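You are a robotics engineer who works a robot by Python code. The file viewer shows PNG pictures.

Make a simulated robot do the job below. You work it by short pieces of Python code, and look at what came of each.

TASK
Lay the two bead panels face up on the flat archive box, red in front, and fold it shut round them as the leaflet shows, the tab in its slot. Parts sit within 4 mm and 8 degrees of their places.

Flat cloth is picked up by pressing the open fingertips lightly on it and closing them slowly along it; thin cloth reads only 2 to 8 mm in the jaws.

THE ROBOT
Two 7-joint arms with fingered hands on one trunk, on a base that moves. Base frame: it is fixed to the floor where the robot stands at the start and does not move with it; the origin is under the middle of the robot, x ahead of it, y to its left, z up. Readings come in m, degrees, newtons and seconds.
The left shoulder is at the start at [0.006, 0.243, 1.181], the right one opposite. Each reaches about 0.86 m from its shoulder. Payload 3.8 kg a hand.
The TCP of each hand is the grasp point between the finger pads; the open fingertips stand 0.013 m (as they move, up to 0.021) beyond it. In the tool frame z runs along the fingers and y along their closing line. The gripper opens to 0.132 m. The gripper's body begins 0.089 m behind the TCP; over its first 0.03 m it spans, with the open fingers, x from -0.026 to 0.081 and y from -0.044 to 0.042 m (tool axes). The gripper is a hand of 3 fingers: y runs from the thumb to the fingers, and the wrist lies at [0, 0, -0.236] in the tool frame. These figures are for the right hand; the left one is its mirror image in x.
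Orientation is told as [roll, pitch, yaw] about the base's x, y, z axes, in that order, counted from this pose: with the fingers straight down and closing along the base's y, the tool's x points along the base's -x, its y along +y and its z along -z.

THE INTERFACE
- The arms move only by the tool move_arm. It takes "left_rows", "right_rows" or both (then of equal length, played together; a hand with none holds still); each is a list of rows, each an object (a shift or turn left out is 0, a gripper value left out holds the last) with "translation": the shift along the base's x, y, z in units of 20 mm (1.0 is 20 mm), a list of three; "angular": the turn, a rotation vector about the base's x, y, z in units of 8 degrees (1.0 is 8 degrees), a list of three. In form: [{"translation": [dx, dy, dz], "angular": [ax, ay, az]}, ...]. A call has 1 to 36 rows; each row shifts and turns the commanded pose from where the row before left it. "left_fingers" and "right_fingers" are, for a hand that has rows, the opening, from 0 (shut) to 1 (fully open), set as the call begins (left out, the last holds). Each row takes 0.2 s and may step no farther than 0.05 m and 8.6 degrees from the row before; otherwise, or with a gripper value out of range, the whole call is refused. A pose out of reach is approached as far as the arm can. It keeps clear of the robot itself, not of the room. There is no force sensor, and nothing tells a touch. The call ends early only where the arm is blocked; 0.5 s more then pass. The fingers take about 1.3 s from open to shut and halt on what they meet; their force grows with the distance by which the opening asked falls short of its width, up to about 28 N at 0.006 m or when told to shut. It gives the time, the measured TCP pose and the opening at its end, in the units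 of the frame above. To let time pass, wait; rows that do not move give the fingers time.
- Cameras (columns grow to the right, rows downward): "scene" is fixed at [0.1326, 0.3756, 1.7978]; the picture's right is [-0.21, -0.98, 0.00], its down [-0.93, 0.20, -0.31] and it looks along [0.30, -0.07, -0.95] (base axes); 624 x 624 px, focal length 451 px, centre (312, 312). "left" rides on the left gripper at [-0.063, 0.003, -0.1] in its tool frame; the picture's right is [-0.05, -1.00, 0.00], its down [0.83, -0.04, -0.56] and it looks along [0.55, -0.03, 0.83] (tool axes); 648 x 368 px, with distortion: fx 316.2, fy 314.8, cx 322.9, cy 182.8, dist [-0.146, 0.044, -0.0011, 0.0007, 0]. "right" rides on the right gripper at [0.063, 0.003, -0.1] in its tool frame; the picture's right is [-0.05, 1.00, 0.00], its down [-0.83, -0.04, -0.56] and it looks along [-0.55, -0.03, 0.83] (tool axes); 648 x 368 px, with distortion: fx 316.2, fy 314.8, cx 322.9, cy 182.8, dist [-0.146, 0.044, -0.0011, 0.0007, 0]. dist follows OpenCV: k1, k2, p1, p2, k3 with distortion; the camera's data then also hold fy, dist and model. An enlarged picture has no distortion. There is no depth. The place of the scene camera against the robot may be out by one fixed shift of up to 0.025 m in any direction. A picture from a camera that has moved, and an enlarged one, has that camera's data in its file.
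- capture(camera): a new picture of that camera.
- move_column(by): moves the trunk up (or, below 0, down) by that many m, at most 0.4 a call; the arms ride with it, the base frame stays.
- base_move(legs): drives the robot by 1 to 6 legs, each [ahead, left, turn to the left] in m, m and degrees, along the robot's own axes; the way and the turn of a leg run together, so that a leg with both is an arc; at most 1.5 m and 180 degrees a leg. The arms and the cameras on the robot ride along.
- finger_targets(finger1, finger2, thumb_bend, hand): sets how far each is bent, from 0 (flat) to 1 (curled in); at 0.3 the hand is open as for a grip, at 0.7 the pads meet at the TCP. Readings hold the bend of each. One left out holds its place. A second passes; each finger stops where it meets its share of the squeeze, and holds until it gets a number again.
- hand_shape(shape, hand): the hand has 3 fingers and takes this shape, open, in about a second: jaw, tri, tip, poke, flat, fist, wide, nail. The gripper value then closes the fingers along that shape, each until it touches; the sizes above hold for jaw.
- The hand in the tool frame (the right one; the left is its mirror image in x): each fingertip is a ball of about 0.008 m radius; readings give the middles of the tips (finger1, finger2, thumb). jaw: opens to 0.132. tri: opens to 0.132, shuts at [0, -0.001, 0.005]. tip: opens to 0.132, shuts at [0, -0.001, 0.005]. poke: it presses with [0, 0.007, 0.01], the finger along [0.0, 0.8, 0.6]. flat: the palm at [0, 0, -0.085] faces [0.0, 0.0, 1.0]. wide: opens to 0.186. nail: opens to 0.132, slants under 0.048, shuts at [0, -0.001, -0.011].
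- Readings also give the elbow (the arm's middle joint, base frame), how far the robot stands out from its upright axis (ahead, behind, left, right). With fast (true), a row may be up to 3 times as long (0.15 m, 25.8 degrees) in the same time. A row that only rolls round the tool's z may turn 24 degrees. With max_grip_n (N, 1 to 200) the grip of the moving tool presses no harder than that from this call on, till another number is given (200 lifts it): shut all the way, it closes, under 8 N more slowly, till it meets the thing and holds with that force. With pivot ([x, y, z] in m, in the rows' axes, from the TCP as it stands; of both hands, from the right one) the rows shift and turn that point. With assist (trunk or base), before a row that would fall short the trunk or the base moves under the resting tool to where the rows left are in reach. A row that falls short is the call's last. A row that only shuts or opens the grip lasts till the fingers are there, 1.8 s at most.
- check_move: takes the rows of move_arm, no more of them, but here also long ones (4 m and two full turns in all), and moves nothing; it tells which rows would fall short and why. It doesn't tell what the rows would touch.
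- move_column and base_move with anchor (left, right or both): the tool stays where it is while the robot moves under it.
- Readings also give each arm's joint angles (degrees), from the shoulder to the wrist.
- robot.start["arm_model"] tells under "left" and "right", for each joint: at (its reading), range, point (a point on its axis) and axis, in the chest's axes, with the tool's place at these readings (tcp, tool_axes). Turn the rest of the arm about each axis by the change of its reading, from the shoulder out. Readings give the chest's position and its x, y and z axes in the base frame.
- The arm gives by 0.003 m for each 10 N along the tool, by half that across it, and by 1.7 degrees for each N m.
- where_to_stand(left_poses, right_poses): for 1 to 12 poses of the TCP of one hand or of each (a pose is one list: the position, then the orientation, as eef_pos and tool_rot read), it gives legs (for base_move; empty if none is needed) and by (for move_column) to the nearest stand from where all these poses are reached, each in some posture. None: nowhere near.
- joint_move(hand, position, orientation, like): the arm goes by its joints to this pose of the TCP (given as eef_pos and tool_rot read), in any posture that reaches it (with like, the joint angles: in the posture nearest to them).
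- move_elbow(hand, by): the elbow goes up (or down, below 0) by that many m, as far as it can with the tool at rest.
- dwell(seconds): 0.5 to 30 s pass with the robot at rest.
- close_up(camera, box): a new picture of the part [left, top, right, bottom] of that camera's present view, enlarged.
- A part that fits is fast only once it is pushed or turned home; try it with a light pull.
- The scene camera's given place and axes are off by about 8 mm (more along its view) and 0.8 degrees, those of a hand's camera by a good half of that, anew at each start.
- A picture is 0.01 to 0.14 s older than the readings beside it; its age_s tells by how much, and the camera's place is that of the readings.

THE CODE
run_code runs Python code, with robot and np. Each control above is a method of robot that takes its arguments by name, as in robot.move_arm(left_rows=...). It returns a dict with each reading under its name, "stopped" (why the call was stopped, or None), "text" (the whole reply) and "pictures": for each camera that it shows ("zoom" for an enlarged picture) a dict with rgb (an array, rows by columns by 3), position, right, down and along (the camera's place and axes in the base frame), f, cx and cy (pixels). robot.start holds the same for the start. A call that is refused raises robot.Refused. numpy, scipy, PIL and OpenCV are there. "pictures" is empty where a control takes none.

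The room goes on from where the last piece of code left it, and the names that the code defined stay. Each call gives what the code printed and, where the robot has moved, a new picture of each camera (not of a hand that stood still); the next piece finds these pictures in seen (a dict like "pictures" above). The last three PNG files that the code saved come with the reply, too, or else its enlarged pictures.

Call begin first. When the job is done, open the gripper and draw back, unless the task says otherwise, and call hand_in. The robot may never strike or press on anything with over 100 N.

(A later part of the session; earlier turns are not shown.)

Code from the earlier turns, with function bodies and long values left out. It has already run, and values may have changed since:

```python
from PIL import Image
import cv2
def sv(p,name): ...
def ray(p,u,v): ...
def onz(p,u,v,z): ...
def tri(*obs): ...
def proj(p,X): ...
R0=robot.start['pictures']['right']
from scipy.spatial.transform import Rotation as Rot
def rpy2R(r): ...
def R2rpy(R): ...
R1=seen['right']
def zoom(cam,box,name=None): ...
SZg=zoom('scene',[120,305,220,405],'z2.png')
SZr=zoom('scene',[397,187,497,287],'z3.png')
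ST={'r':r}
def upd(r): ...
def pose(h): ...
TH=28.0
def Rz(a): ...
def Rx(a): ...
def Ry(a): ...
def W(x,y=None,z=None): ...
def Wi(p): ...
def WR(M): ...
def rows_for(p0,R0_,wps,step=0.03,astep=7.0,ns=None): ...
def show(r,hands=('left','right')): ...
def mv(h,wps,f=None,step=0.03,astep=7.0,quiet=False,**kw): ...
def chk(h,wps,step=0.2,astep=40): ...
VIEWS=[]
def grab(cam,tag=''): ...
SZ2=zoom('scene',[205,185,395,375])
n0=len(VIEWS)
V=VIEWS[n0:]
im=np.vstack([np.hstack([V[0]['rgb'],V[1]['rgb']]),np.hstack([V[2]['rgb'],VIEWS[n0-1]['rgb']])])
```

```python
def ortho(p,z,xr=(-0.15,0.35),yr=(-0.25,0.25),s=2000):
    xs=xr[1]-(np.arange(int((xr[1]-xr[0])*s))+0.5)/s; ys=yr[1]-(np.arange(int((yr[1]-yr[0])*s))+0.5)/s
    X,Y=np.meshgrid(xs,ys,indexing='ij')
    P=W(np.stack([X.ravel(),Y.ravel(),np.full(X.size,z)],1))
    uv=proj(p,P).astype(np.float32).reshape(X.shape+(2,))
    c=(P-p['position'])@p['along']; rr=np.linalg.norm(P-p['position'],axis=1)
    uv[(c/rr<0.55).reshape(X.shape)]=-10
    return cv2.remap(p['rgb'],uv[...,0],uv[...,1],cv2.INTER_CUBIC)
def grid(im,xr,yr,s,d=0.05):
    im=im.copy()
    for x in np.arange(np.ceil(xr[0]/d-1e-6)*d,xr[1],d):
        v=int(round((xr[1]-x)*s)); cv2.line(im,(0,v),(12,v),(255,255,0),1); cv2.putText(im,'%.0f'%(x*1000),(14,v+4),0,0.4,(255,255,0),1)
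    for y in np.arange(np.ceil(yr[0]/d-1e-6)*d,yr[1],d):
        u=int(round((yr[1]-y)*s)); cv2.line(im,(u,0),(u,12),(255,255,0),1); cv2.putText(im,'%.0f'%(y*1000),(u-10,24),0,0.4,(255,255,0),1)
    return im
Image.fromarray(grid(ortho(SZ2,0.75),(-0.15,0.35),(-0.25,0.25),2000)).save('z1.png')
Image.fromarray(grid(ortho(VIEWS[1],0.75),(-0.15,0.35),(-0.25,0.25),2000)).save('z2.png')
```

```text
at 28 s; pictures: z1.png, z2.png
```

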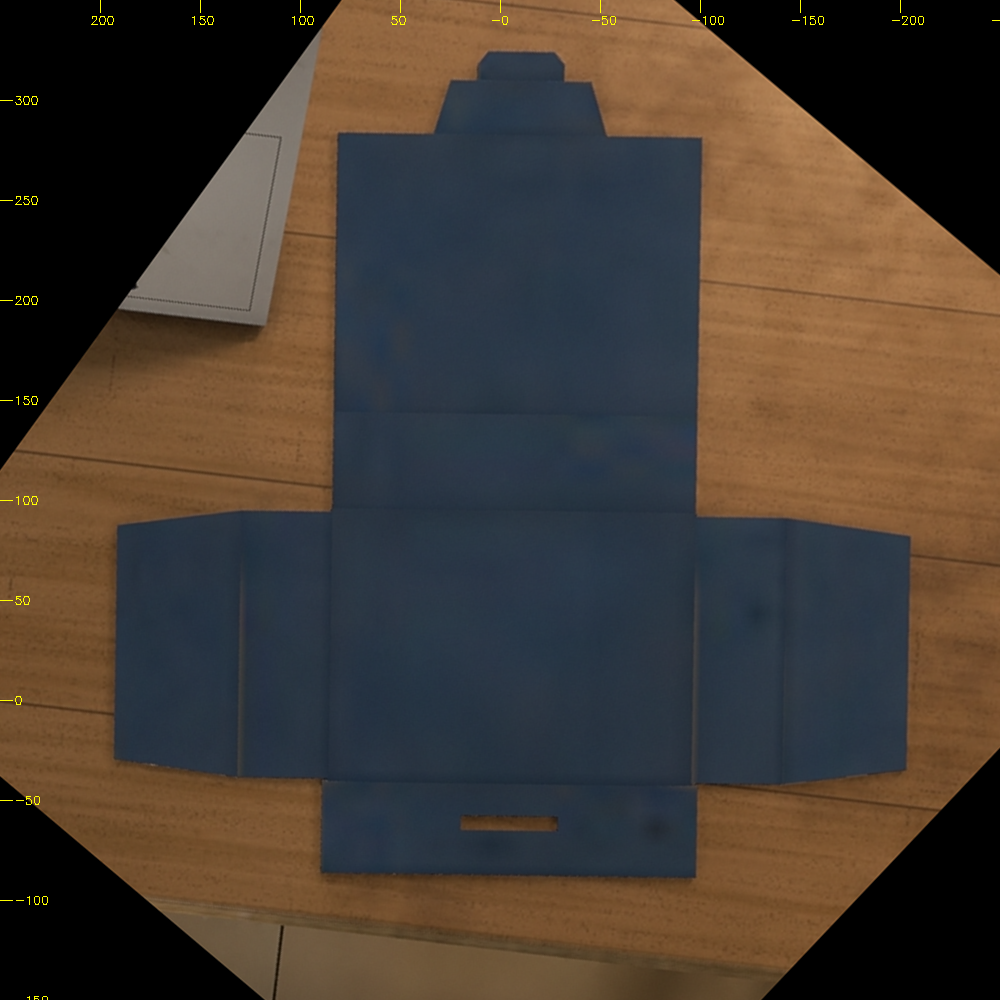

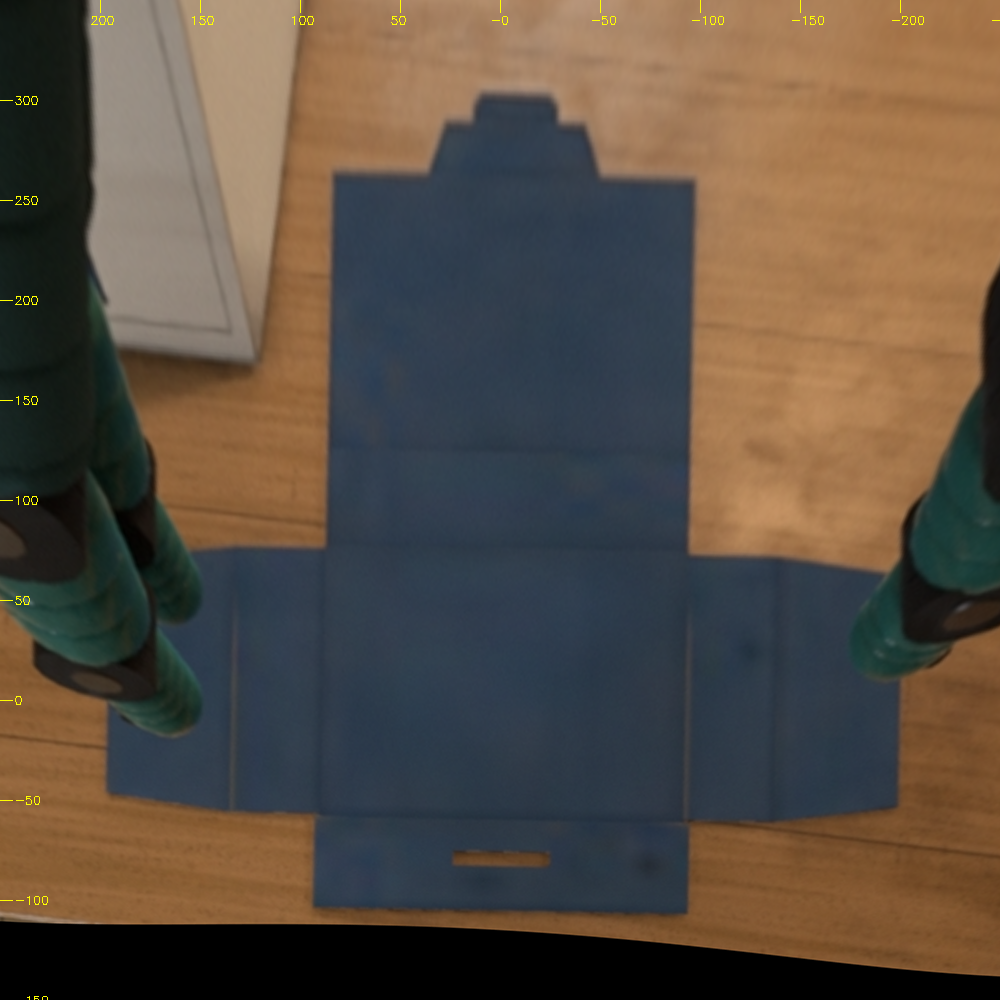

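```python
from scipy.optimize import least_squares
from scipy.ndimage import map_coordinates, gaussian_filter
PV=np.array([(-103,93),(-106,-94),(-61,-94),(-61,-139),(-53,-199),(64,-201),(71,-141),(72,-95),(260,-98),(261,-49),(288,-42),(288,-29),(298,-29),(303,-25),(303,9),(298,13),(288,13),(288,27),(262,35),(264,83),(76,87),(76,132),(69,195),(-47,197),(-55,134),(-57,92),
  (-76,24),(-76,-25),(-83,-25),(-83,24)],float)/1000
ED=[(i,(i+1)%26) for i in range(26)]+[(26,27),(27,28),(28,29),(29,26)]
CAL={'left':np.zeros(6),'right':np.zeros(6),'scene':np.zeros(6)}
def corr(p,c=None):
    if c is None: c=CAL[p['cam']]
    A=np.stack([p['right'],p['down'],p['along']],1)
    U,_,Vt=np.linalg.svd(A); A=U@Vt
    A2=A@Rot.from_rotvec(c[3:]).as_matrix()
    q=dict(p); q['position']=np.array(p['position'])+A@c[:3]; q['right'],q['down'],q['along']=A2.T
    return q
def blueness(p):
    a=p['rgb'].astype(float); return a[...,2]-a[...,0]
def edgepts(p,PV,z,rad):
    q=corr(p); B=blueness(p); G=p['rgb'].astype(float); out=[]
    H,Wd=B.shape
    for k,(i,j) in enumerate(ED):
        L=np.linalg.norm(PV[j]-PV[i]); n=max(1,int(L/0.008))
        ts=(np.arange(n)+1)/(n+1)
        for t in ts:
            if min(t,1-t)*L<0.003: continue
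            P=PV[i]*(1-t)+PV[j]*t; d=(PV[j]-PV[i])/L
            X=W(np.array([[*P,z],[*(P+d*0.001),z]]))
            v=X[0]-q['position']
            if v@q['along']/np.linalg.norm(v)<0.6: continue
            uv=proj(q,X); tt=uv[1]-uv[0]; tt/=np.linalg.norm(tt); nn=np.array([-tt[1],tt[0]])
            s=np.arange(-rad,rad+.01,0.25); pts=uv[0]+s[:,None]*nn
            if pts.min()<2 or pts[:,0].max()>Wd-3 or pts[:,1].max()>H-3: continue
            b=map_coordinates(B,[pts[:,1]-0.5,pts[:,0]-0.5],order=1)
            g=map_coordinates(G[...,2]-G[...,1],[pts[:,1]-0.5,pts[:,0]-0.5],order=1)
            a0,a1=b[:3].mean(),b[-3:].mean()
            hi,lo=max(a0,a1),min(a0,a1)
            gh=g[:3].mean() if a0>a1 else g[-3:].mean()
            if hi<15 or lo>-35 or gh<8: continue
            m=(hi+lo)/2; cr=np.where((b[:-1]-m)*(b[1:]-m)<0)[0]
            if len(cr)!=1: continue
            c=cr[0]; s0=s[c]+0.25*(m-b[c])/(b[c+1]-b[c])
            out.append((k,*(uv[0]+s0*nn)))
    return np.array(out)
def rays(p,uv):
    if p.get('dist') is not None:
        K=np.array([[p['f'],0,p['cx']],[0,p.get('fy',p['f']),p['cy']],[0,0,1]])
        xy=cv2.undistortPointsIter(uv.reshape(-1,1,2).astype(float),K,np.array(p['dist']),None,None,(3,100,1e-9))[:,0]
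    else: xy=(uv-[p['cx'],p['cy']])/p['f']
    return np.c_[xy,np.ones(len(xy))]
AV=[v for v in VIEWS]+[SZ2]
for nm,v in (('right',R0),('right',R1)):
    v['cam']=nm; AV.append(v)
CAL['scene']=np.zeros(6)
# start guess for the scene camera: shift so that it agrees with the hand views
dsh=-(Rz(TH)@np.array([0.019,-0.003,0]))
A=np.stack([SZ2['right'],SZ2['down'],SZ2['along']],1); CAL['scene'][:3]=A.T@dsh
z0=0.75; PV0=PV.copy()
for it,rad in enumerate([9,6,4,3]):
    E=[edgepts(v,PV,z0,rad*(1.6 if v['cam']=='scene' else 1)) for v in AV]
    D=[rays(v,e[:,1:]) if len(e) else None for v,e in zip(AV,E)]
    def res(x):
        z=x[0]; cal={'left':x[1:7],'right':x[7:13],'scene':x[13:19]}; pv=x[19:].reshape(-1,2); o=[]
        for v,e,d in zip(AV,E,D):
            if d is None: continue
            q=corr(v,cal[v['cam']]); dd=d@np.stack([q['right'],q['down'],q['along']])
            t=(z-q['position'][2])/dd[:,2]; P=Wi(q['position']+dd*t[:,None])[:,:2]
            ij=np.array(ED)[e[:,0].astype(int)]; a=pv[ij[:,0]]; b=pv[ij[:,1]]; u=(b-a)/np.linalg.norm(b-a,axis=1)[:,None]
            o.append(((P-a)[:,0]*u[:,1]-(P-a)[:,1]*u[:,0])/0.0006)
        for c,(sp,sa) in (('left',(0.004,0.008)),('right',(0.004,0.008)),('scene',(0.015,0.014))):
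            o.append(np.r_[cal[c][:3]/sp,cal[c][3:]/sa])
        o.append((pv-PV0).ravel()/0.01)
        return np.concatenate(o)
    s=least_squares(res,np.r_[z0,CAL['left'],CAL['right'],CAL['scene'],PV.ravel()],loss='soft_l1',x_scale=0.001)
    x=s.x; z0=x[0]; CAL={'left':x[1:7],'right':x[7:13],'scene':x[13:19]}; PV=x[19:].reshape(-1,2)
    print(it,[len(e) for e in E],'z',z0,'rms mm',np.sqrt(np.mean(res(x)**2))*0.6, np.median(np.abs(res(x)))*0.6)
for c in CAL: print(c,CAL[c][:3]*1000,np.degrees(CAL[c][3:]))
print((PV*1000).round(1))
```

```text
0 [144, 164, 108, 88, 92, 26, 49, 124, 67, 106, 128, 185, 135, 177] z 0.7812364114936653 rms mm 1.0014424318518529 0.44302929442558275
1 [147, 164, 100, 113, 127, 39, 55, 155, 104, 105, 131, 175, 133, 168] z 0.7700834694552745 rms mm 0.930149663422457 0.40600705164252116
2 [152, 164, 100, 114, 116, 39, 63, 159, 104, 106, 105, 185, 145, 179] z 0.7863672748394857 rms mm 0.7976849762251955 0.3902043666028217
3 [125, 131, 94, 82, 92, 41, 58, 153, 99, 102, 85, 181, 143, 138] z 0.7777866762182966 rms mm 0.5297666769215662 0.2892008759704114
left [ -3.2546   7.8307 -16.5817] [-0.4605 -0.2658 -0.1128]
right [  1.4411   8.4894 -16.5681] [-0.2767  0.0011  0.2693]
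scene [ 8.235   2.8043 -2.5483] [-0.3799 -0.0138  0.318 ]
[[-104.7   94.5]
 [-108.5  -88. ]
 [ -63.4  -88.8]
 [ -63.7 -128.7]
 [ -57.2 -189.7]
 [  56.5 -192.3]
 [  65.7 -131.7]
 [  66.7  -88.1]
 [ 250.6  -92.4]
 [ 251.5  -46.7]
 [ 286.6  -36.4]
 [ 288.   -29. ]
 [ 298.   -29. ]
 [ 292.6  -24.8]
 [ 293.7    9.2]
 [ 298.    13. ]
 [ 286.2   11.5]
 [ 271.6   29. ]
 [ 253.6   37.1]
 [ 254.8   85.2]
 [  70.1   88.3]
 [  71.1  134. ]
 [  64.5  193.3]
 [ -48.7  194.5]
 [ -58.   135.6]
 [ -59.    93.7]
 [ -77.3   24. ]
 [ -78.5  -27.3]
 [ -85.3  -15.2]
 [ -84.3   24. ]]
at 28 s; pictures: none, as the robot has not moved
```

```python
n0=len(VIEWS)
for pos,M in [((0.0,0.08,0.86),Rx(-30)@Rz(90)),((-0.02,0.04,0.90),Ry(25)@Rz(150))]:
    mv('left',(W(pos),WR(M)))
    VIEWS.append(grab('left'))
mv('left',(W(-0.03,0.36,0.93),WR(Rz(150))))
VIEWS.append(grab('left','green'))
for pos,M in [((0.0,-0.08,0.86),Rx(30)@Rz(90)),((0.0,-0.02,0.90),Ry(25)@Rz(20)),((-0.08,-0.02,0.84),Ry(-25)@Rz(20))]:
    mv('right',(W(pos),WR(M)))
    VIEWS.append(grab('right'))
V=VIEWS[n0:]
im=np.vstack([np.hstack([V[i]['rgb'],V[i+1]['rgb']]) for i in (0,2,4)])
Image.fromarray(im).save('m.png')
```

```text
left W [-0.0009  0.0792  0.8602] rpyW [ 0.2 30.  90.4] gap 0.132 q [58.8, 46.3, -53.1, 92.5, -92.7, 68.6, 48.5]
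  errW mm [-0.9 -0.8  0.2] deg 0.35
left W [-0.0196  0.0399  0.9004] rpyW [ 13.5 -21.9 147.3] gap 0.132 q [82.7, 21.4, -64.9, 56.3, -84.4, 104.9, 111.5]
  errW mm [ 0.4 -0.1  0.4] deg 0.56
left W [-0.0301  0.3596  0.9301] rpyW [ -0.1   0.3 149.7] gap 0.132 q [62.5, 77.6, -55.1, 101.8, -91.6, 86.6, 97.5]
  errW mm [-0.1 -0.4  0.1] deg 0.44
right W [-0.0006 -0.0795  0.8604] rpyW [ -0.3 -30.1  89.9] gap 0.1319 q [70.9, 53.0, -72.9, 93.3, 99.3, -54.5, -132.9]
  errW mm [-0.6  0.5  0.4] deg 0.37
right W [ 0.0031 -0.0197  0.8989] rpyW [ 9.3 23.6 22.1] gap 0.1319 q [92.3, 17.4, -83.7, 43.4, 112.1, -97.5, -66.8]
  errW mm [ 3.1  0.3 -1.1] deg 0.32
right W [-0.0821 -0.0201  0.8389] rpyW [ -9.1 -23.7  21.6] gap 0.1319 q [94.5, 31.8, -102.5, 118.1, 51.5, -73.3, 8.1]
  errW mm [-2.1 -0.1 -1.1] deg 0.42
at 44 s; pictures: scene, right, left, m.png
```

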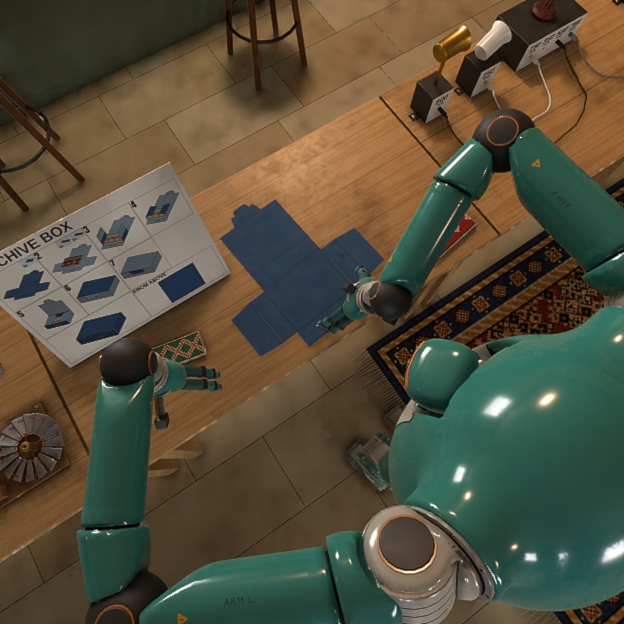

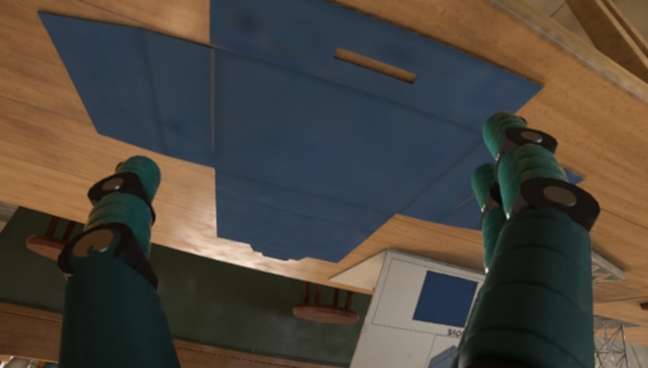

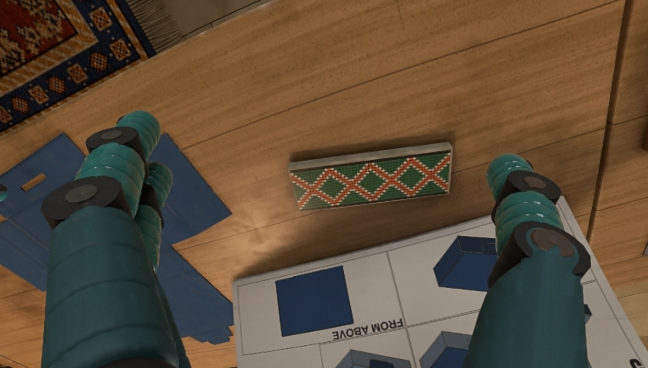

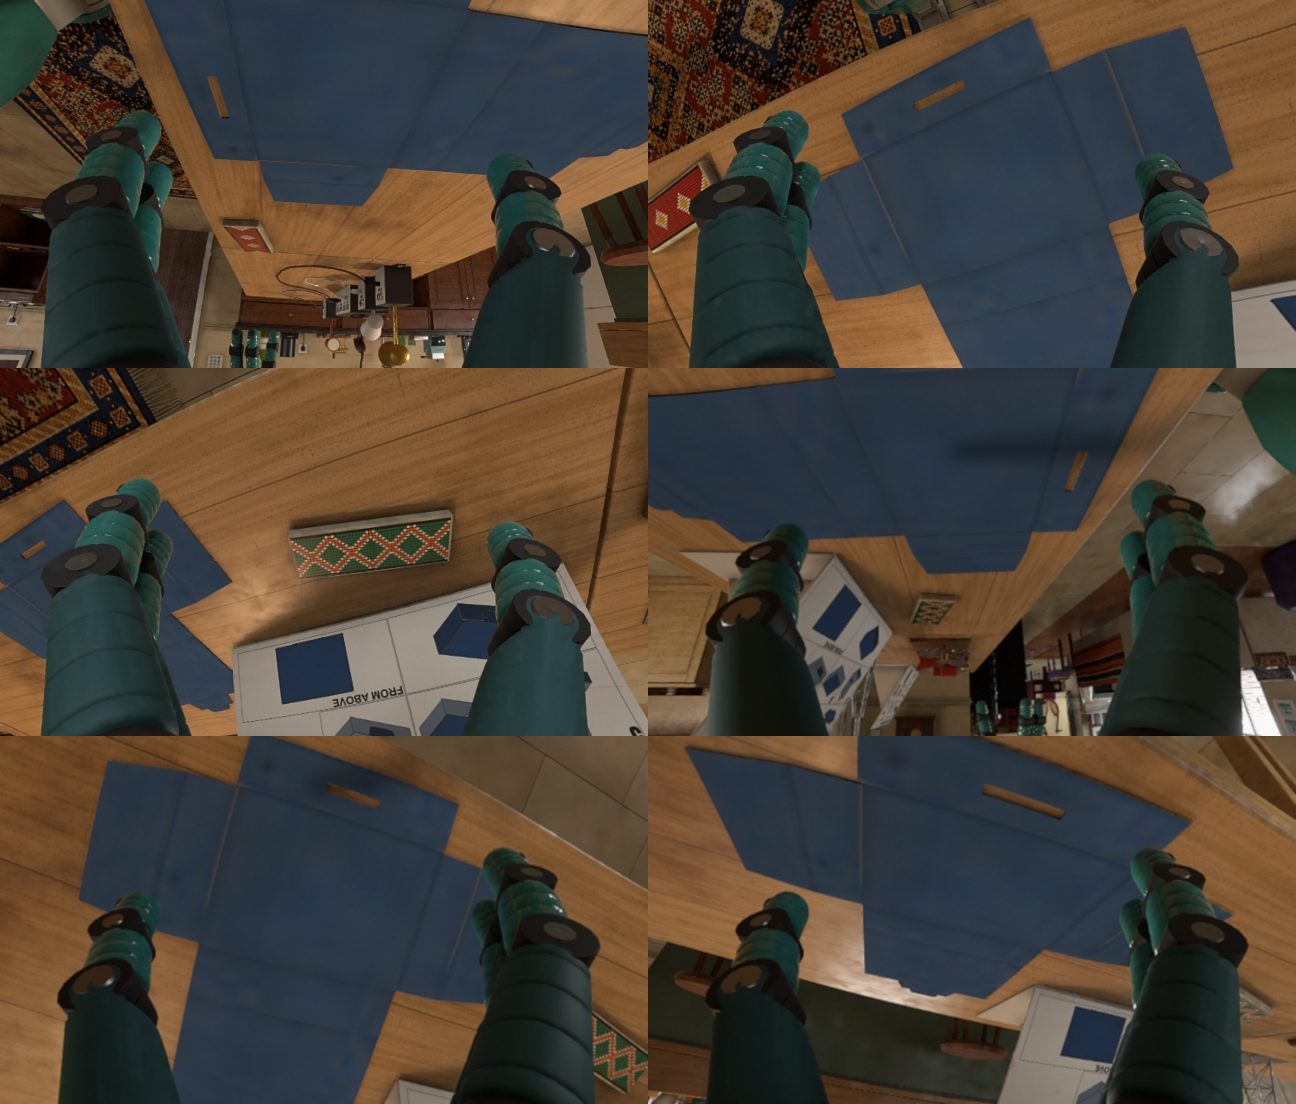

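```python
AV=[v for v in VIEWS]+[SZ2,R0,R1]
CAL={'left':np.zeros(6),'right':np.zeros(6),'scene':np.r_[A.T@dsh,0,0,0]}
z0=0.755; PV=PV0.copy()
def fit(rads):
  global z0,CAL,PV,E,res,x
  for it,rad in enumerate(rads):
    E=[edgepts(v,PV,z0,rad*(1.6 if v['cam']=='scene' else 1)) for v in AV]
    E=[e[~np.isin(e[:,0],[10,11,12,14,15,16,27,29] if it<len(rads)-1 else [11,12,14,15])] if len(e) else e for e in E]
    D=[rays(v,e[:,1:]) if len(e) else None for v,e in zip(AV,E)]
    def res(x):
        z=x[0]; cal={'left':x[1:7],'right':x[7:13],'scene':x[13:19]}; pv=x[19:].reshape(-1,2); o=[]
        pw=W(np.c_[pv,np.full(len(pv),z)])
        for v,e,d in zip(AV,E,D):
            if d is None: continue
            q=corr(v,cal[v['cam']]); dd=d@np.stack([q['right'],q['down'],q['along']]); dd/=np.linalg.norm(dd,axis=1)[:,None]
            ij=np.array(ED)[e[:,0].astype(int)]; n=np.cross(pw[ij[:,0]]-q['position'],pw[ij[:,1]]-q['position']); n/=np.linalg.norm(n,axis=1)[:,None]
            o.append((n*dd).sum(1)*v['f']/0.7)
        for c,(sp,sa) in (('left',(0.003,0.006)),('right',(0.003,0.006)),('scene',(0.015,0.014))):
            o.append(np.r_[cal[c][:3]/sp,cal[c][3:]/sa])
        o.append((pv-PV0).ravel()/0.004)
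        return np.concatenate(o)
    s=least_squares(res,np.r_[z0,CAL['left'],CAL['right'],CAL['scene'],PV.ravel()],loss='soft_l1',x_scale=0.001)
    x=s.x; z0=x[0]; CAL={'left':x[1:7],'right':x[7:13],'scene':x[13:19]}; PV=x[19:].reshape(-1,2)
    print(it,[len(e) for e in E],'z',z0,'rms px',np.sqrt(np.mean(res(x)**2))*0.7, np.median(np.abs(res(x)))*0.7)
fit([10,7,5,4,4])
for c in CAL: print(c,CAL[c][:3]*1000,np.degrees(CAL[c][3:]))
print((PV*1000).round(1).tolist())
```

```text
0 [135, 154, 101, 82, 87, 38, 45, 122, 69, 98, 122, 98, 91, 72, 88, 107, 139, 177, 131, 168] z 0.7617767613729969 rms px 0.7810246970662497 0.3990373812219769
1 [143, 165, 99, 107, 124, 39, 48, 154, 103, 105, 129, 112, 115, 76, 111, 114, 147, 173, 133, 167] z 0.7616644230949365 rms px 0.7338065598263626 0.38040758008249465
2 [148, 163, 99, 112, 123, 39, 60, 155, 103, 105, 130, 112, 118, 90, 113, 113, 150, 183, 137, 177] z 0.7617151637439741 rms px 0.6770965551906717 0.3581115829956453
3 [149, 159, 97, 100, 111, 39, 63, 156, 103, 104, 123, 112, 118, 93, 113, 114, 145, 184, 145, 177] z 0.761804882360381 rms px 0.5997326785196385 0.34377601897882426
4 [148, 160, 96, 95, 111, 39, 63, 157, 102, 104, 123, 112, 118, 92, 112, 114, 147, 185, 146, 177] z 0.7618136567082183 rms px 0.591953908243897 0.34441015305282696
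left [-2.0294  1.2496 -2.3492] [-0.1041 -0.4396 -0.0997]
right [ 1.5028  0.0823 -2.1809] [-0.1702  0.1237  0.3047]
scene [ 5.0086  6.1975 15.1891] [-0.4602  0.1185  0.355 ]
[[-104.1, 95.2], [-108.0, -86.8], [-62.8, -87.8], [-63.1, -130.2], [-56.6, -188.7], [56.6, -191.3], [65.8, -133.4], [66.8, -87.6], [250.1, -91.5], [250.8, -45.8], [287.0, -35.2], [288.0, -29.0], [298.0, -29.0], [291.9, -24.9], [292.7, 9.1], [298.0, 13.0], [286.5, 13.0], [287.0, 27.9], [253.1, 38.3], [254.4, 85.0], [70.5, 88.6], [71.8, 133.6], [65.1, 193.2], [-48.2, 195.0], [-57.5, 135.6], [-58.5, 94.2], [-77.1, 20.9], [-78.0, -25.0], [-84.9, -25.0], [-83.8, 30.2]]
at 44 s; pictures: none, as the robot has not moved
```

```python
PVb=W(np.c_[PV,np.full(len(PV),z0)])
ORG=W(0.0040,0.0018,0); TH=26.8
PV=Wi(PVb)[:,:2]; print((PV*1000).round(1).tolist())
xr=(-0.13,0.31); yr=(-0.22,0.22)
def og(p,z,xr,yr,s,d=0.02,enh=False):
    im=ortho(corr(p),z,xr,yr,s)
    if enh:
        a=im.astype(float); im=np.clip((a-enh[0])*enh[1],0,255).astype(np.uint8)
    return grid(im,xr,yr,s,d)
Image.fromarray(og(SZ2,z0,xr,yr,2500,enh=(20,3))).save('z1.png')
SZg['cam']='scene';SZr['cam']='scene'
a=og(SZg,0.78,(-0.02,0.16),(0.28,0.52),2500); b=og(SZr,0.78,(-0.18,0.0),(-0.48,-0.24),2500)
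Image.fromarray(np.hstack([a,b])).save('z2.png')
```

```text
[[-110.0, 91.1], [-110.1, -91.0], [-64.9, -91.0], [-64.4, -133.4], [-56.6, -191.8], [56.6, -192.0], [64.6, -133.9], [64.6, -88.1], [248.0, -88.1], [247.7, -42.4], [283.7, -31.1], [284.6, -24.8], [294.6, -24.6], [288.4, -20.7], [288.4, 13.3], [293.7, 17.4], [282.2, 17.2], [282.4, 32.0], [248.3, 41.7], [248.6, 88.5], [64.7, 88.2], [65.0, 133.2], [57.1, 192.6], [-56.3, 192.1], [-64.3, 132.5], [-64.4, 91.0], [-81.4, 17.4], [-81.4, -28.5], [-88.4, -28.6], [-88.4, 26.6]]
at 44 s; pictures: z1.png, z2.png
```

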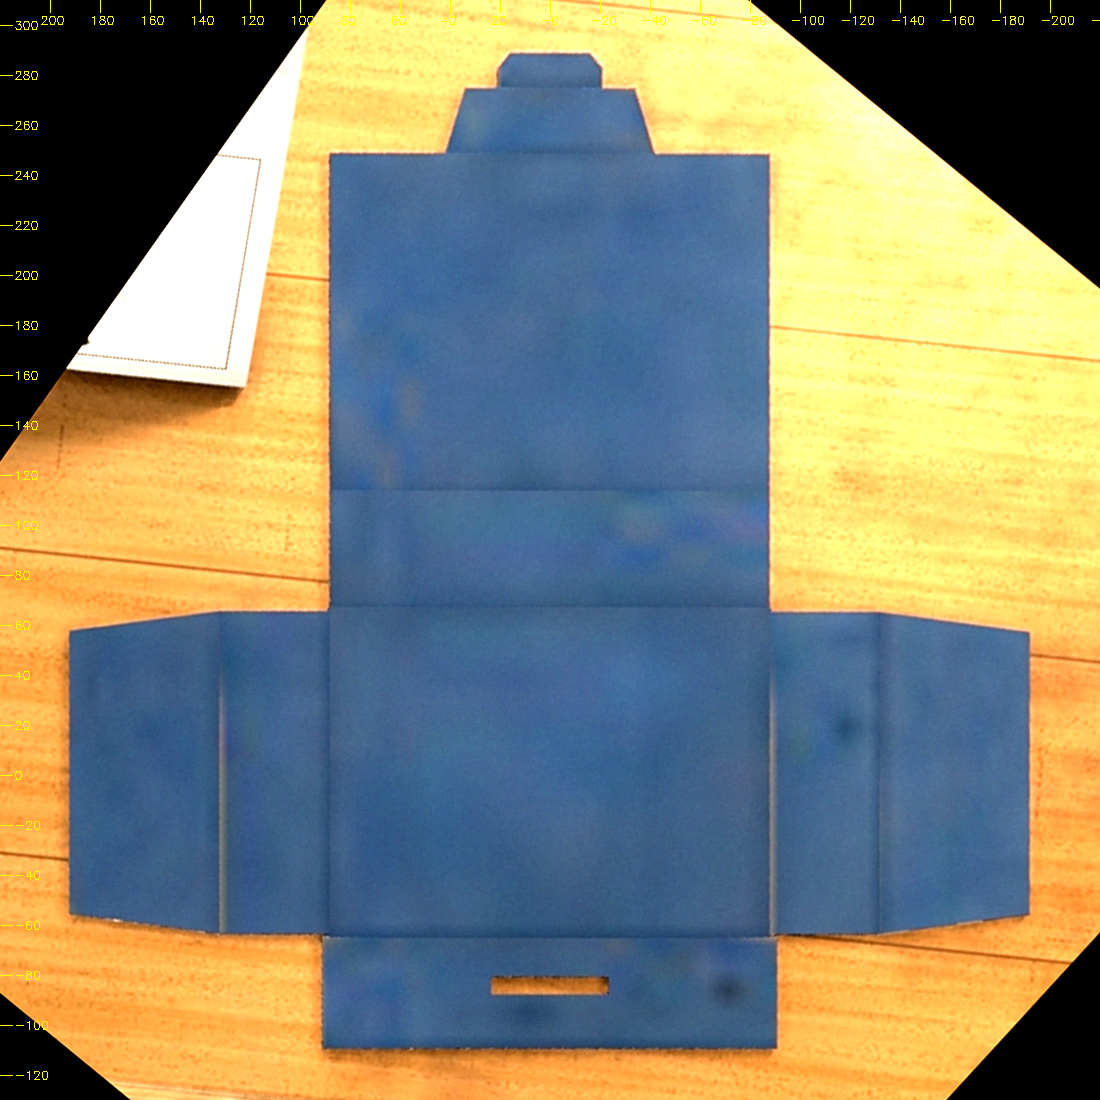

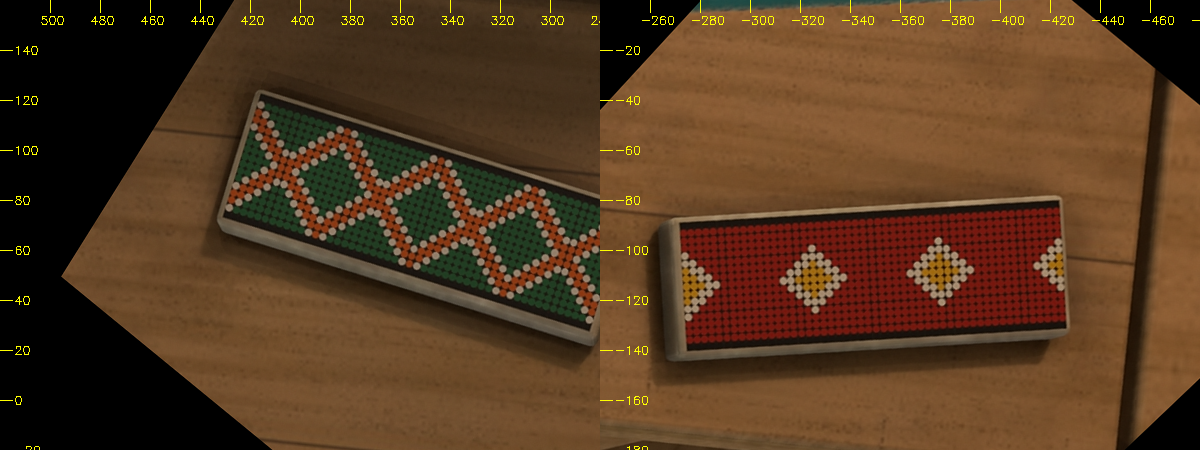

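```python
mv('right',(W(-0.11,-0.30,0.90),WR(Rz(0))))
mv('left',(W(0.10,0.30,1.03),WR(Ry(-15)@Rz(170))))
```

```text
right W [-0.11   -0.3007  0.9013] rpyW [0.3 0.2 0.1] gap 0.1319 q [95.4, 83.6, -103.8, 122.8, 91.4, -63.1, -32.9]
  errW mm [ 0.  -0.7  1.3] deg 0.37
left W [0.101  0.2982 1.031 ] rpyW [ -2.6  14.6 169.6] gap 0.132 q [80.5, 62.3, -55.3, 81.8, -99.3, 88.6, 114.4]
  errW mm [ 1.  -1.8  1. ] deg 0.19
at 48 s; pictures: scene, right, left
```

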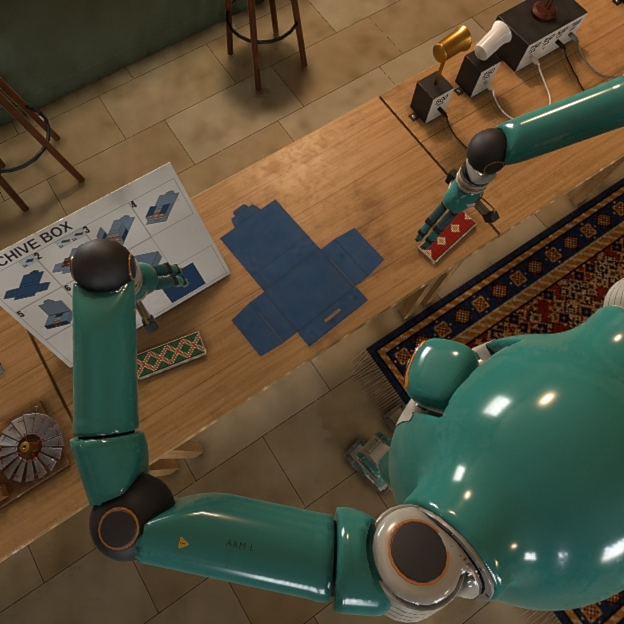

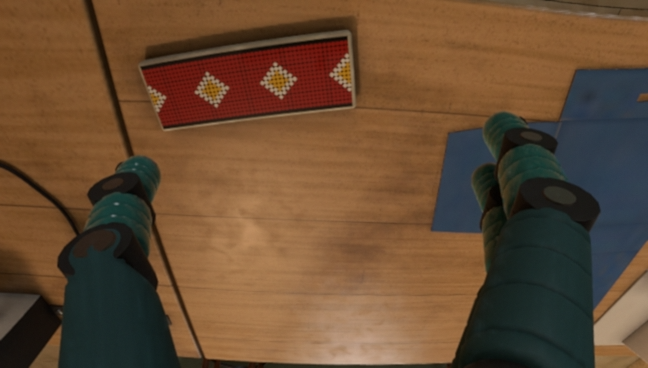

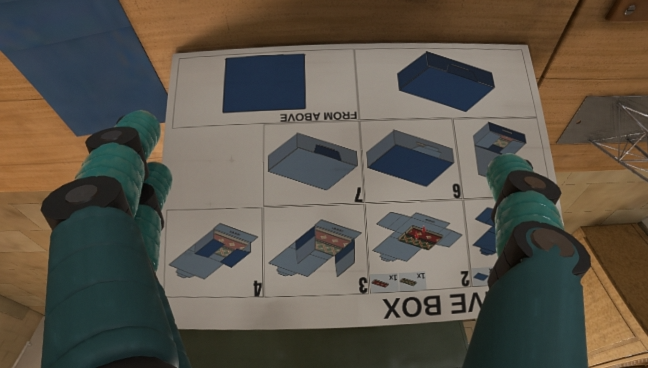

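```python
VIEWS.append(grab('right','red'))
LF={}
def zl(cam,box):
    p=zoom(cam,box); p['cam']=cam
    if cam!='scene': p['tcp']=pose(cam)
    return p
for k,b in dict(s3=[262,212,370,282],s4=[160,212,268,282],s2=[365,205,473,275],s6=[355,125,463,195],s7=[258,125,366,195],fin=[392,45,500,115]).items():
    LF[k]=zl('left',b)
def up(p,s=1.6): return cv2.resize(p['rgb'][::-1,::-1],None,fx=s,fy=s,interpolation=cv2.INTER_CUBIC)
Image.fromarray(np.vstack([up(LF['s3']),up(LF['s4'])])).save('z1.png')
Image.fromarray(np.vstack([np.hstack([up(LF['s2'],1),up(LF['s6'],1)]),np.hstack([up(LF['s7'],1),up(LF['fin'],1)])])).save('z2.png')
```

```text
at 48 s; pictures: z1.png, z2.png
```

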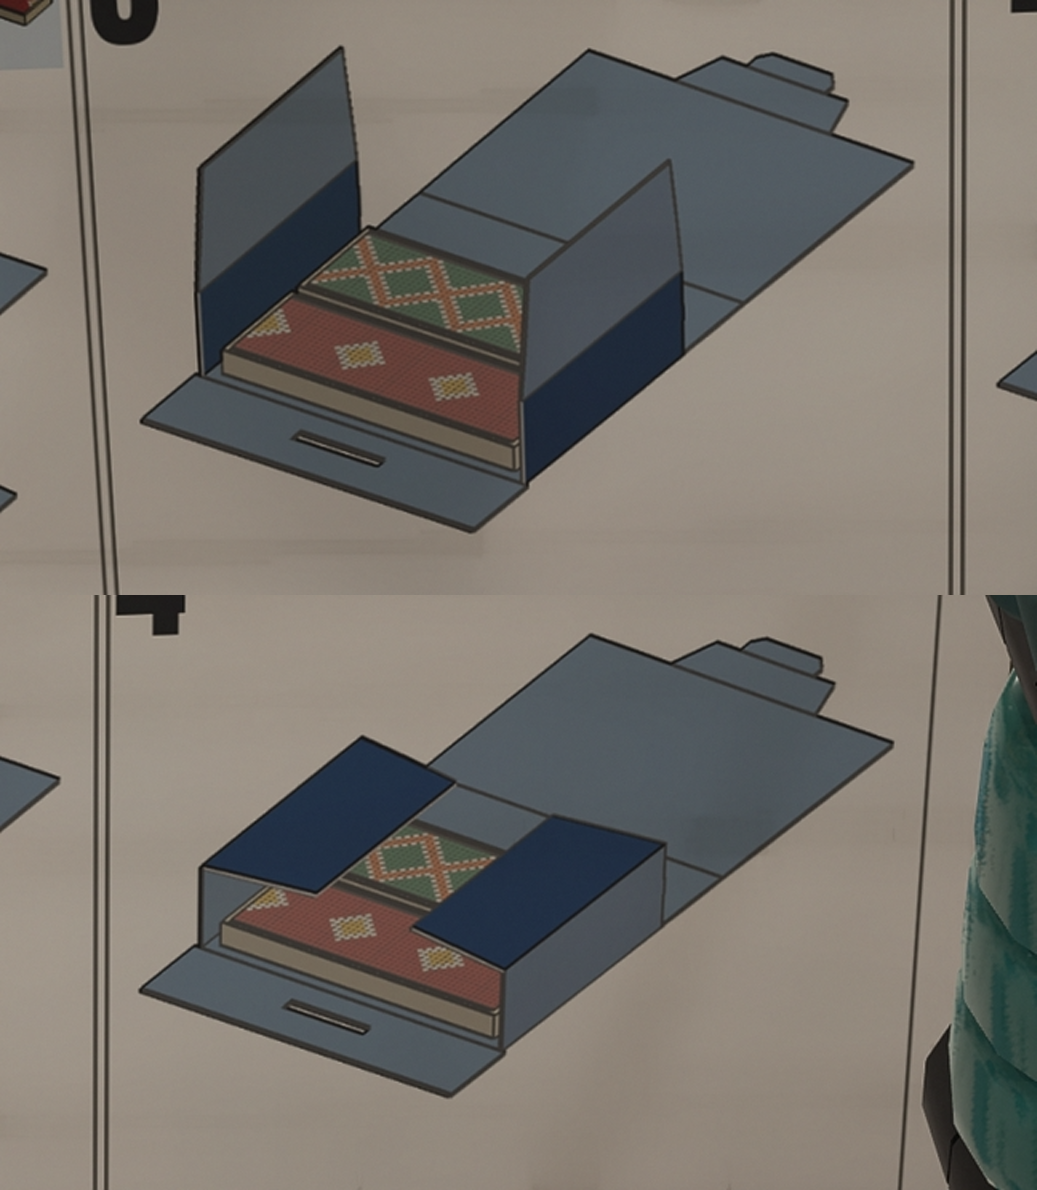

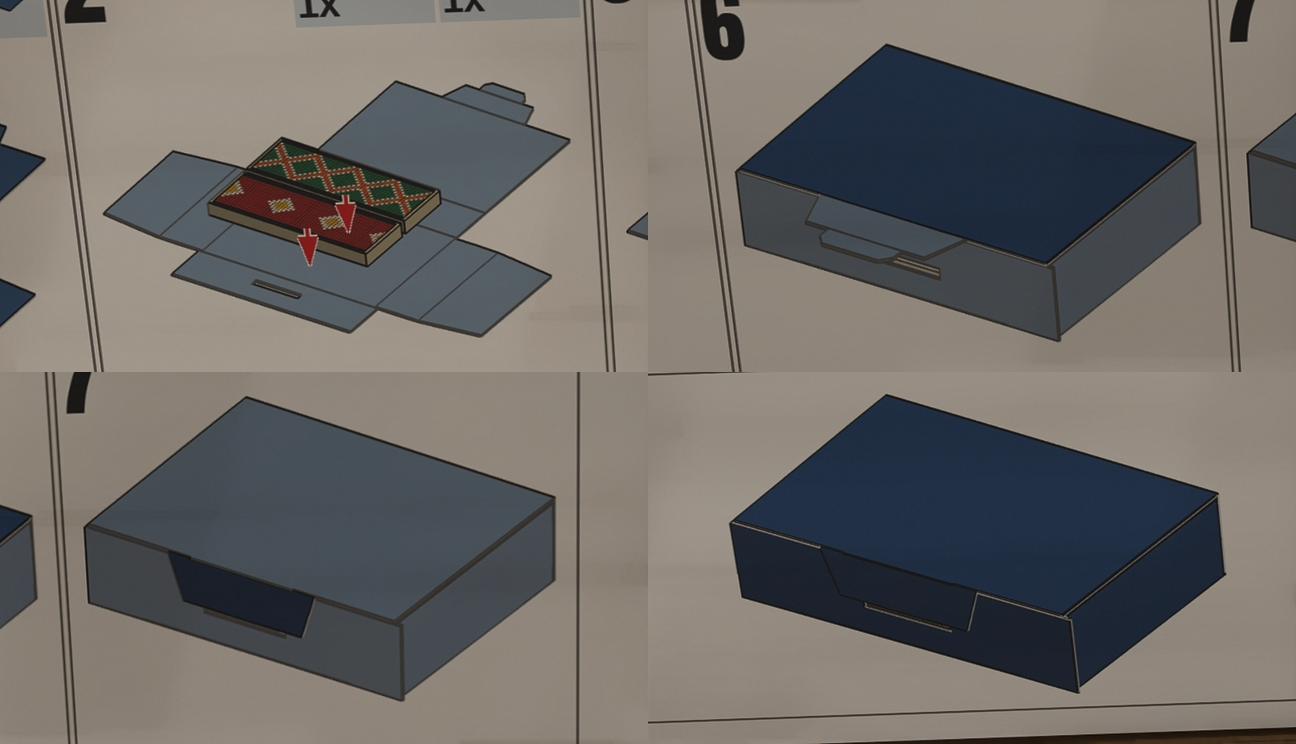

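```python
P3=[((141,421),(-110,91,0)),((472,531),(-110,-91,0)),((528,487),(-65,-91,0)),((196,376),(-65,91,0)),((589,50),(248,88,0)),((913,163),(248,-88,0)),((421,193),(114,88,0)),((743,302),(114,-88,0)),
((523,401),(-64.5,-88.5,44)),((681,272),(64.5,-88.5,44)),((684,353),(64.5,-88.5,0)),((199,291),(-64.5,88.5,44)),((357,161),(64.5,88.5,44)),((199,168),(-56.5,88.5,104)),((342,47),(56.5,88.5,104)),((528,280),(-56.5,-88.5,104)),((669,160),(56.5,-88.5,104))]
uv=np.array([a for a,b in P3],float); X=np.array([b for a,b in P3],float)
def pj(m,X):
    M=np.r_[m,1].reshape(3,4); h=np.c_[np.atleast_2d(X),np.ones(len(np.atleast_2d(X)))]@M.T; return h[:,:2]/h[:,2:]
m0=np.r_[np.linalg.lstsq(np.c_[X,np.ones(len(X))],uv,rcond=None)[0].T.ravel(),0,0,0]
s=least_squares(lambda m:(pj(m,X)-uv).ravel(),m0,x_scale='jac'); m3=s.x; print(np.abs(s.fun).max(),s.fun.std())
def inv(u,z): return least_squares(lambda q:pj(m3,[q[0],q[1],z])[0]-u,[0,0]).x
a=inv((223,374),0.5); b=inv((514,470),0.5); print('red bottom front',a,b)
for z in (13,14,15,16):
    print(z,[inv(u,z).round(1) for u in [(223,349),(514,445),(296,291),(300,287),(370,227)]])
im=cv2.resize(up(LF['s3'])[200:500,180:560],None,fx=3,fy=3,interpolation=cv2.INTER_CUBIC)
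Image.fromarray(im).save('z1.png')
```

```text
2.9271165056232746 1.094603388317533
red bottom front [-58.2521  80.9401] [-57.3522 -78.2312]
13 [array([-57.1,  81. ]), array([-56.1, -77.7]), array([ 0.2, 79.4]), array([ 3.9, 79.7]), array([61.4, 80.1])]
14 [array([-58.4,  80.1]), array([-57.4, -78.6]), array([-1.1, 78.5]), array([ 2.6, 78.8]), array([60.1, 79.2])]
15 [array([-59.7,  79.2]), array([-58.7, -79.6]), array([-2.4, 77.6]), array([ 1.3, 77.9]), array([58.8, 78.3])]
16 [array([-61. ,  78.3]), array([-60. , -80.5]), array([-3.7, 76.6]), array([-0. , 76.9]), array([57.5, 77.4])]
at 48 s; pictures: z1.png
```

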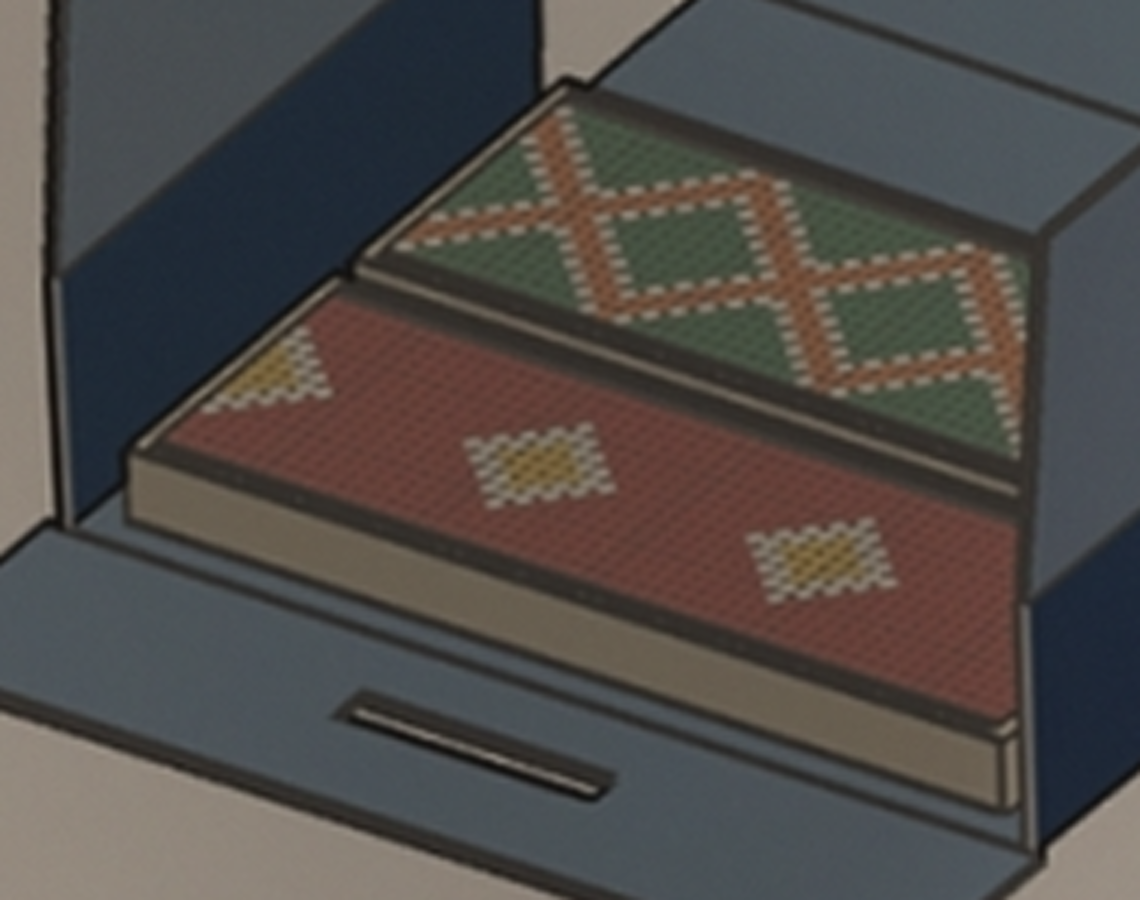

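```python
red=[v for v in VIEWS if v.get('tag')=='red']; green=[v for v in VIEWS if v.get('tag')=='green']
RZ=zl('right',[120,10,380,150])
zt=0.7755
def cross(im,xr,yr,s,pts):
    im=im.copy()
    for x,y in pts: cv2.drawMarker(im,(int(round((yr[1]-y)*s)),int(round((xr[1]-x)*s))),(0,255,255),cv2.MARKER_CROSS,12,1)
    return im
xr=(-0.16,-0.06); yr=(-0.45,-0.25)
a=np.vstack([og(p,zt,xr,yr,3500,0.01) for p in (RZ,red[0],SZr)])
xr=(0.02,0.14); yr=(0.25,0.45)
b=np.vstack([og(p,zt,xr,yr,3500,0.01) for p in (green[0],green[1],SZg)])
Image.fromarray(a).save('z1.png');Image.fromarray(b).save('z2.png')
```

```text
at 48 s; pictures: z1.png, z2.png
```

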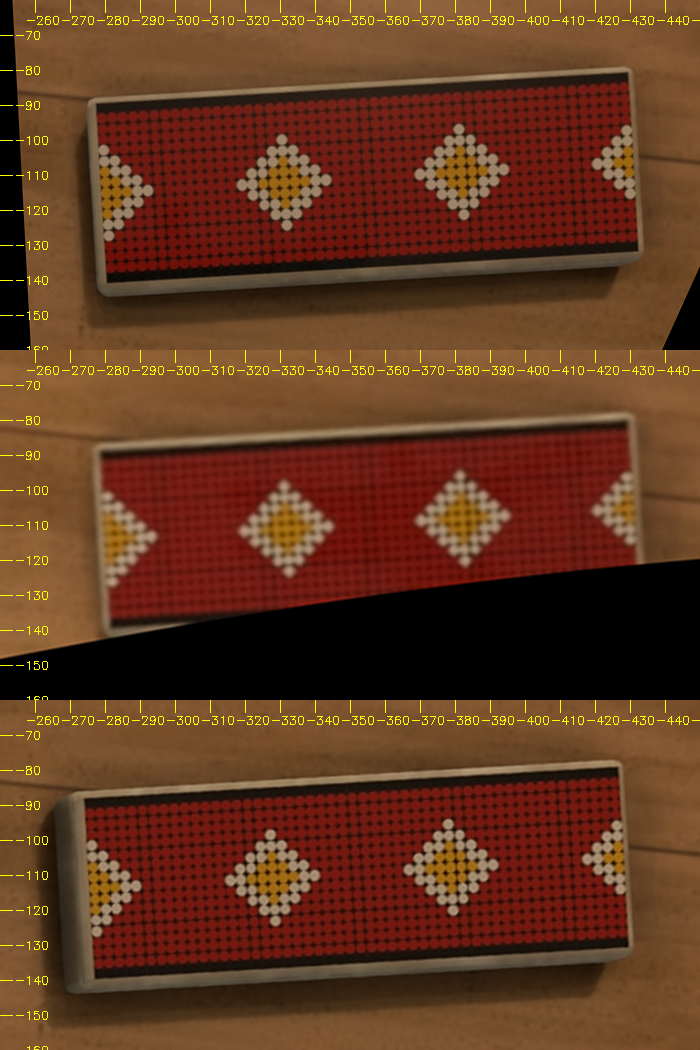

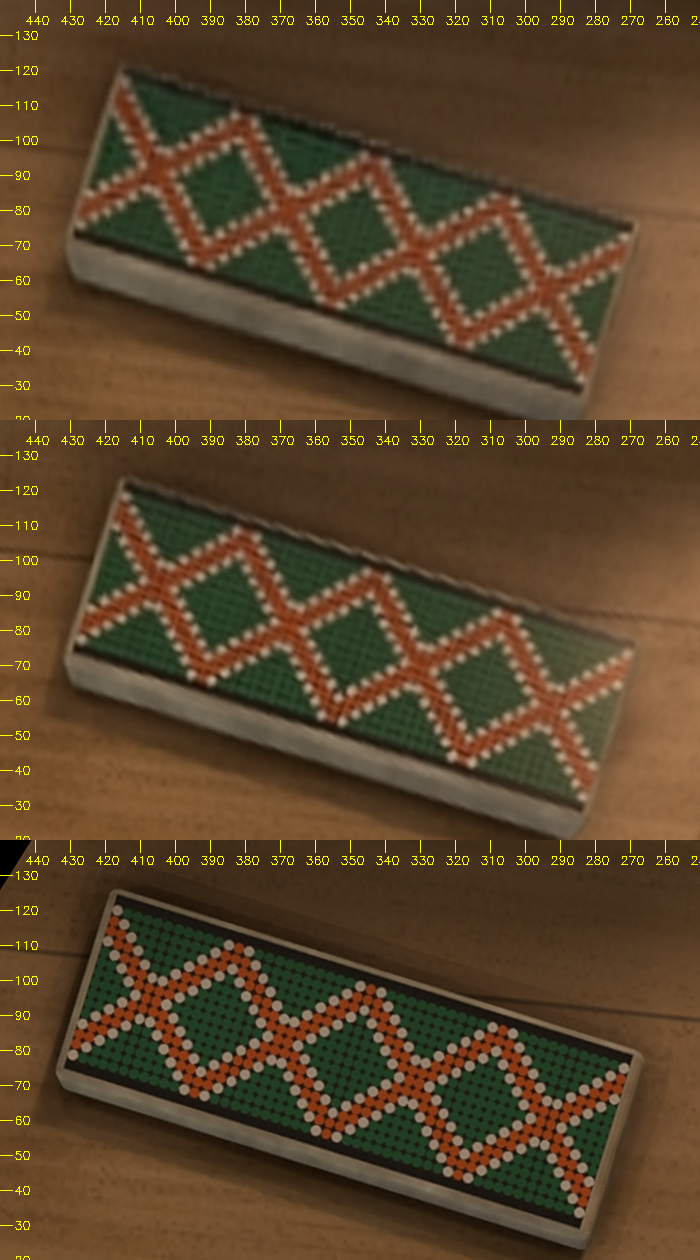

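```python
CMD={h:pose(h) for h in ('left','right')}
def _after(r,hs,tgt):
    upd(r)
    bad=bool(r.get('stopped')) or 'short' in r['text']
    for h in hs: CMD[h]=pose(h) if bad else tgt[h]
    if bad: print('!!',r.get('stopped'),[l for l in r['text'].split('\n') if 'short' in l])
    return bad
def mv(h,wps,f=None,step=0.03,astep=7.0,quiet=False,hold=0,**kw):
    if isinstance(wps,tuple): wps=[wps]
    p0,R0_=CMD[h]
    rows,_=rows_for(p0,R0_,wps,step,astep)
    rows+=[{'translation':[0,0,0]}]*hold
    for i in range(0,len(rows),36):
        a={h+'_rows':rows[i:i+36]}
        if f is not None: a[h+'_fingers']=f
        r=robot.move_arm(**a,**kw)
        if _after(r,[h],{h:(np.array(wps[-1][0]),wps[-1][1])}): break
    e=pose(h)[0]-wps[-1][0]; ea=np.linalg.norm(Rot.from_matrix(pose(h)[1]@wps[-1][1].T).as_rotvec(degrees=True))
    if not quiet or r.get('stopped'):
        show(r,(h,)); print('  errW mm',(e@Rz(TH)*1000).round(1),'deg',round(ea,2))
    return r
def fine(h,p,R,n=2,tol=0.0004):
    for i in range(n):
        pm,Rm=pose(h); e=p-pm; dR=R@Rm.T
        if np.linalg.norm(e)<tol and np.linalg.norm(Rot.from_matrix(dR).as_rotvec(degrees=True))<0.25: break
        mv(h,(CMD[h][0]+e,dR@CMD[h][1]),quiet=True)
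        CMD[h]=(np.array(p),R)
    pm,Rm=pose(h); print(' fine',h,((pm-p)@Rz(TH)*1000).round(1),(Rot.from_matrix(Rm@R.T).as_rotvec(degrees=True)@Rz(TH)).round(2))
def shape(h,s):
    r=upd(robot.hand_shape(shape=s,hand=h)); return r
def grip(h,f,**kw):
    r=upd(robot.move_arm(**{h+'_rows':[{'translation':[0,0,0]}],h+'_fingers':f},**kw))
    print(h,'gap',r[h+'_finger_gap'],'bend',r[h+'_bend'],'tips',r[h+'_fingertips']); return r
def tips(h):
    p,R=pose(h); return Wi(p+np.array(ST['r'][h+'_fingertips'])@R.T)
mv('right',(W(0,-0.07,0.86),WR(Rz(90))))
mv('left',[(W(0.0,0.2,0.98),WR(Rz(120))),(W(0,0.08,0.87),WR(Rx(-50)@Rz(90)))])
ims=[]
for s,f in (('nail',0.5),('nail',0.3),('nail',0.0),('jaw',0.0),('poke',None),('flat',None)):
    shape('right',s)
    if f is not None: grip('right',f)
    else: print(s,ST['r']['right_fingertips'],ST['r']['right_bend'])
    ims.append(grab('left')['rgb'][::-1,::-1])
Image.fromarray(np.vstack([np.hstack(ims[i:i+2]) for i in (0,2,4)])).save('m.png')
```

```text
right W [-0.0003 -0.0697  0.8586] rpyW [ 0.1  0.1 90.1] gap 0.1319 q [95.6, 37.6, -97.8, 86.6, 96.4, -66.2, -112.5]
  errW mm [-0.3  0.3 -1.4] deg 0.17
left W [-0.0016  0.0814  0.8705] rpyW [-0.4 50.2 89.7] gap 0.132 q [49.2, 47.1, -44.4, 86.5, -74.7, 61.7, 26.4]
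  errW mm [-1.6  1.4  0.5] deg 0.33
right gap 0.068 bend [0.54, 0.54, 0.52] tips [[0.0119, 0.035, 0.0008], [-0.0127, 0.035, 0.0007], [0.0001, -0.0368, 0.003]]
right gap 0.0401 bend [0.62, 0.62, 0.46] tips [[0.0119, 0.0276, -0.01], [-0.0121, 0.0279, -0.0104], [0.0, -0.029, -0.0111]]
right gap 0.0001 bend [0.76, 0.76, 0.86] tips [[0.0124, 0.0041, -0.0111], [-0.0123, 0.0034, -0.0114], [0.0005, -0.0072, -0.011]]
right gap 0.0002 bend [0.73, 0.73, 0.71] tips [[0.0124, 0.0007, 0.0035], [-0.0118, 0.0005, 0.0032], [0.0006, -0.0035, 0.0017]]
poke [[0.0114, 0.0158, -0.0182], [-0.0117, 0.0163, -0.0192], [-0.0001, 0.0286, -0.0141]] [0.73, 0.73, 1.0]
flat [[0.0118, 0.0133, 0.0135], [-0.0121, 0.0126, 0.0143], [0.0005, 0.0209, 0.0018]] [0.63, 0.63, 0.16]
at 76 s; pictures: scene, right, left, m.png
```

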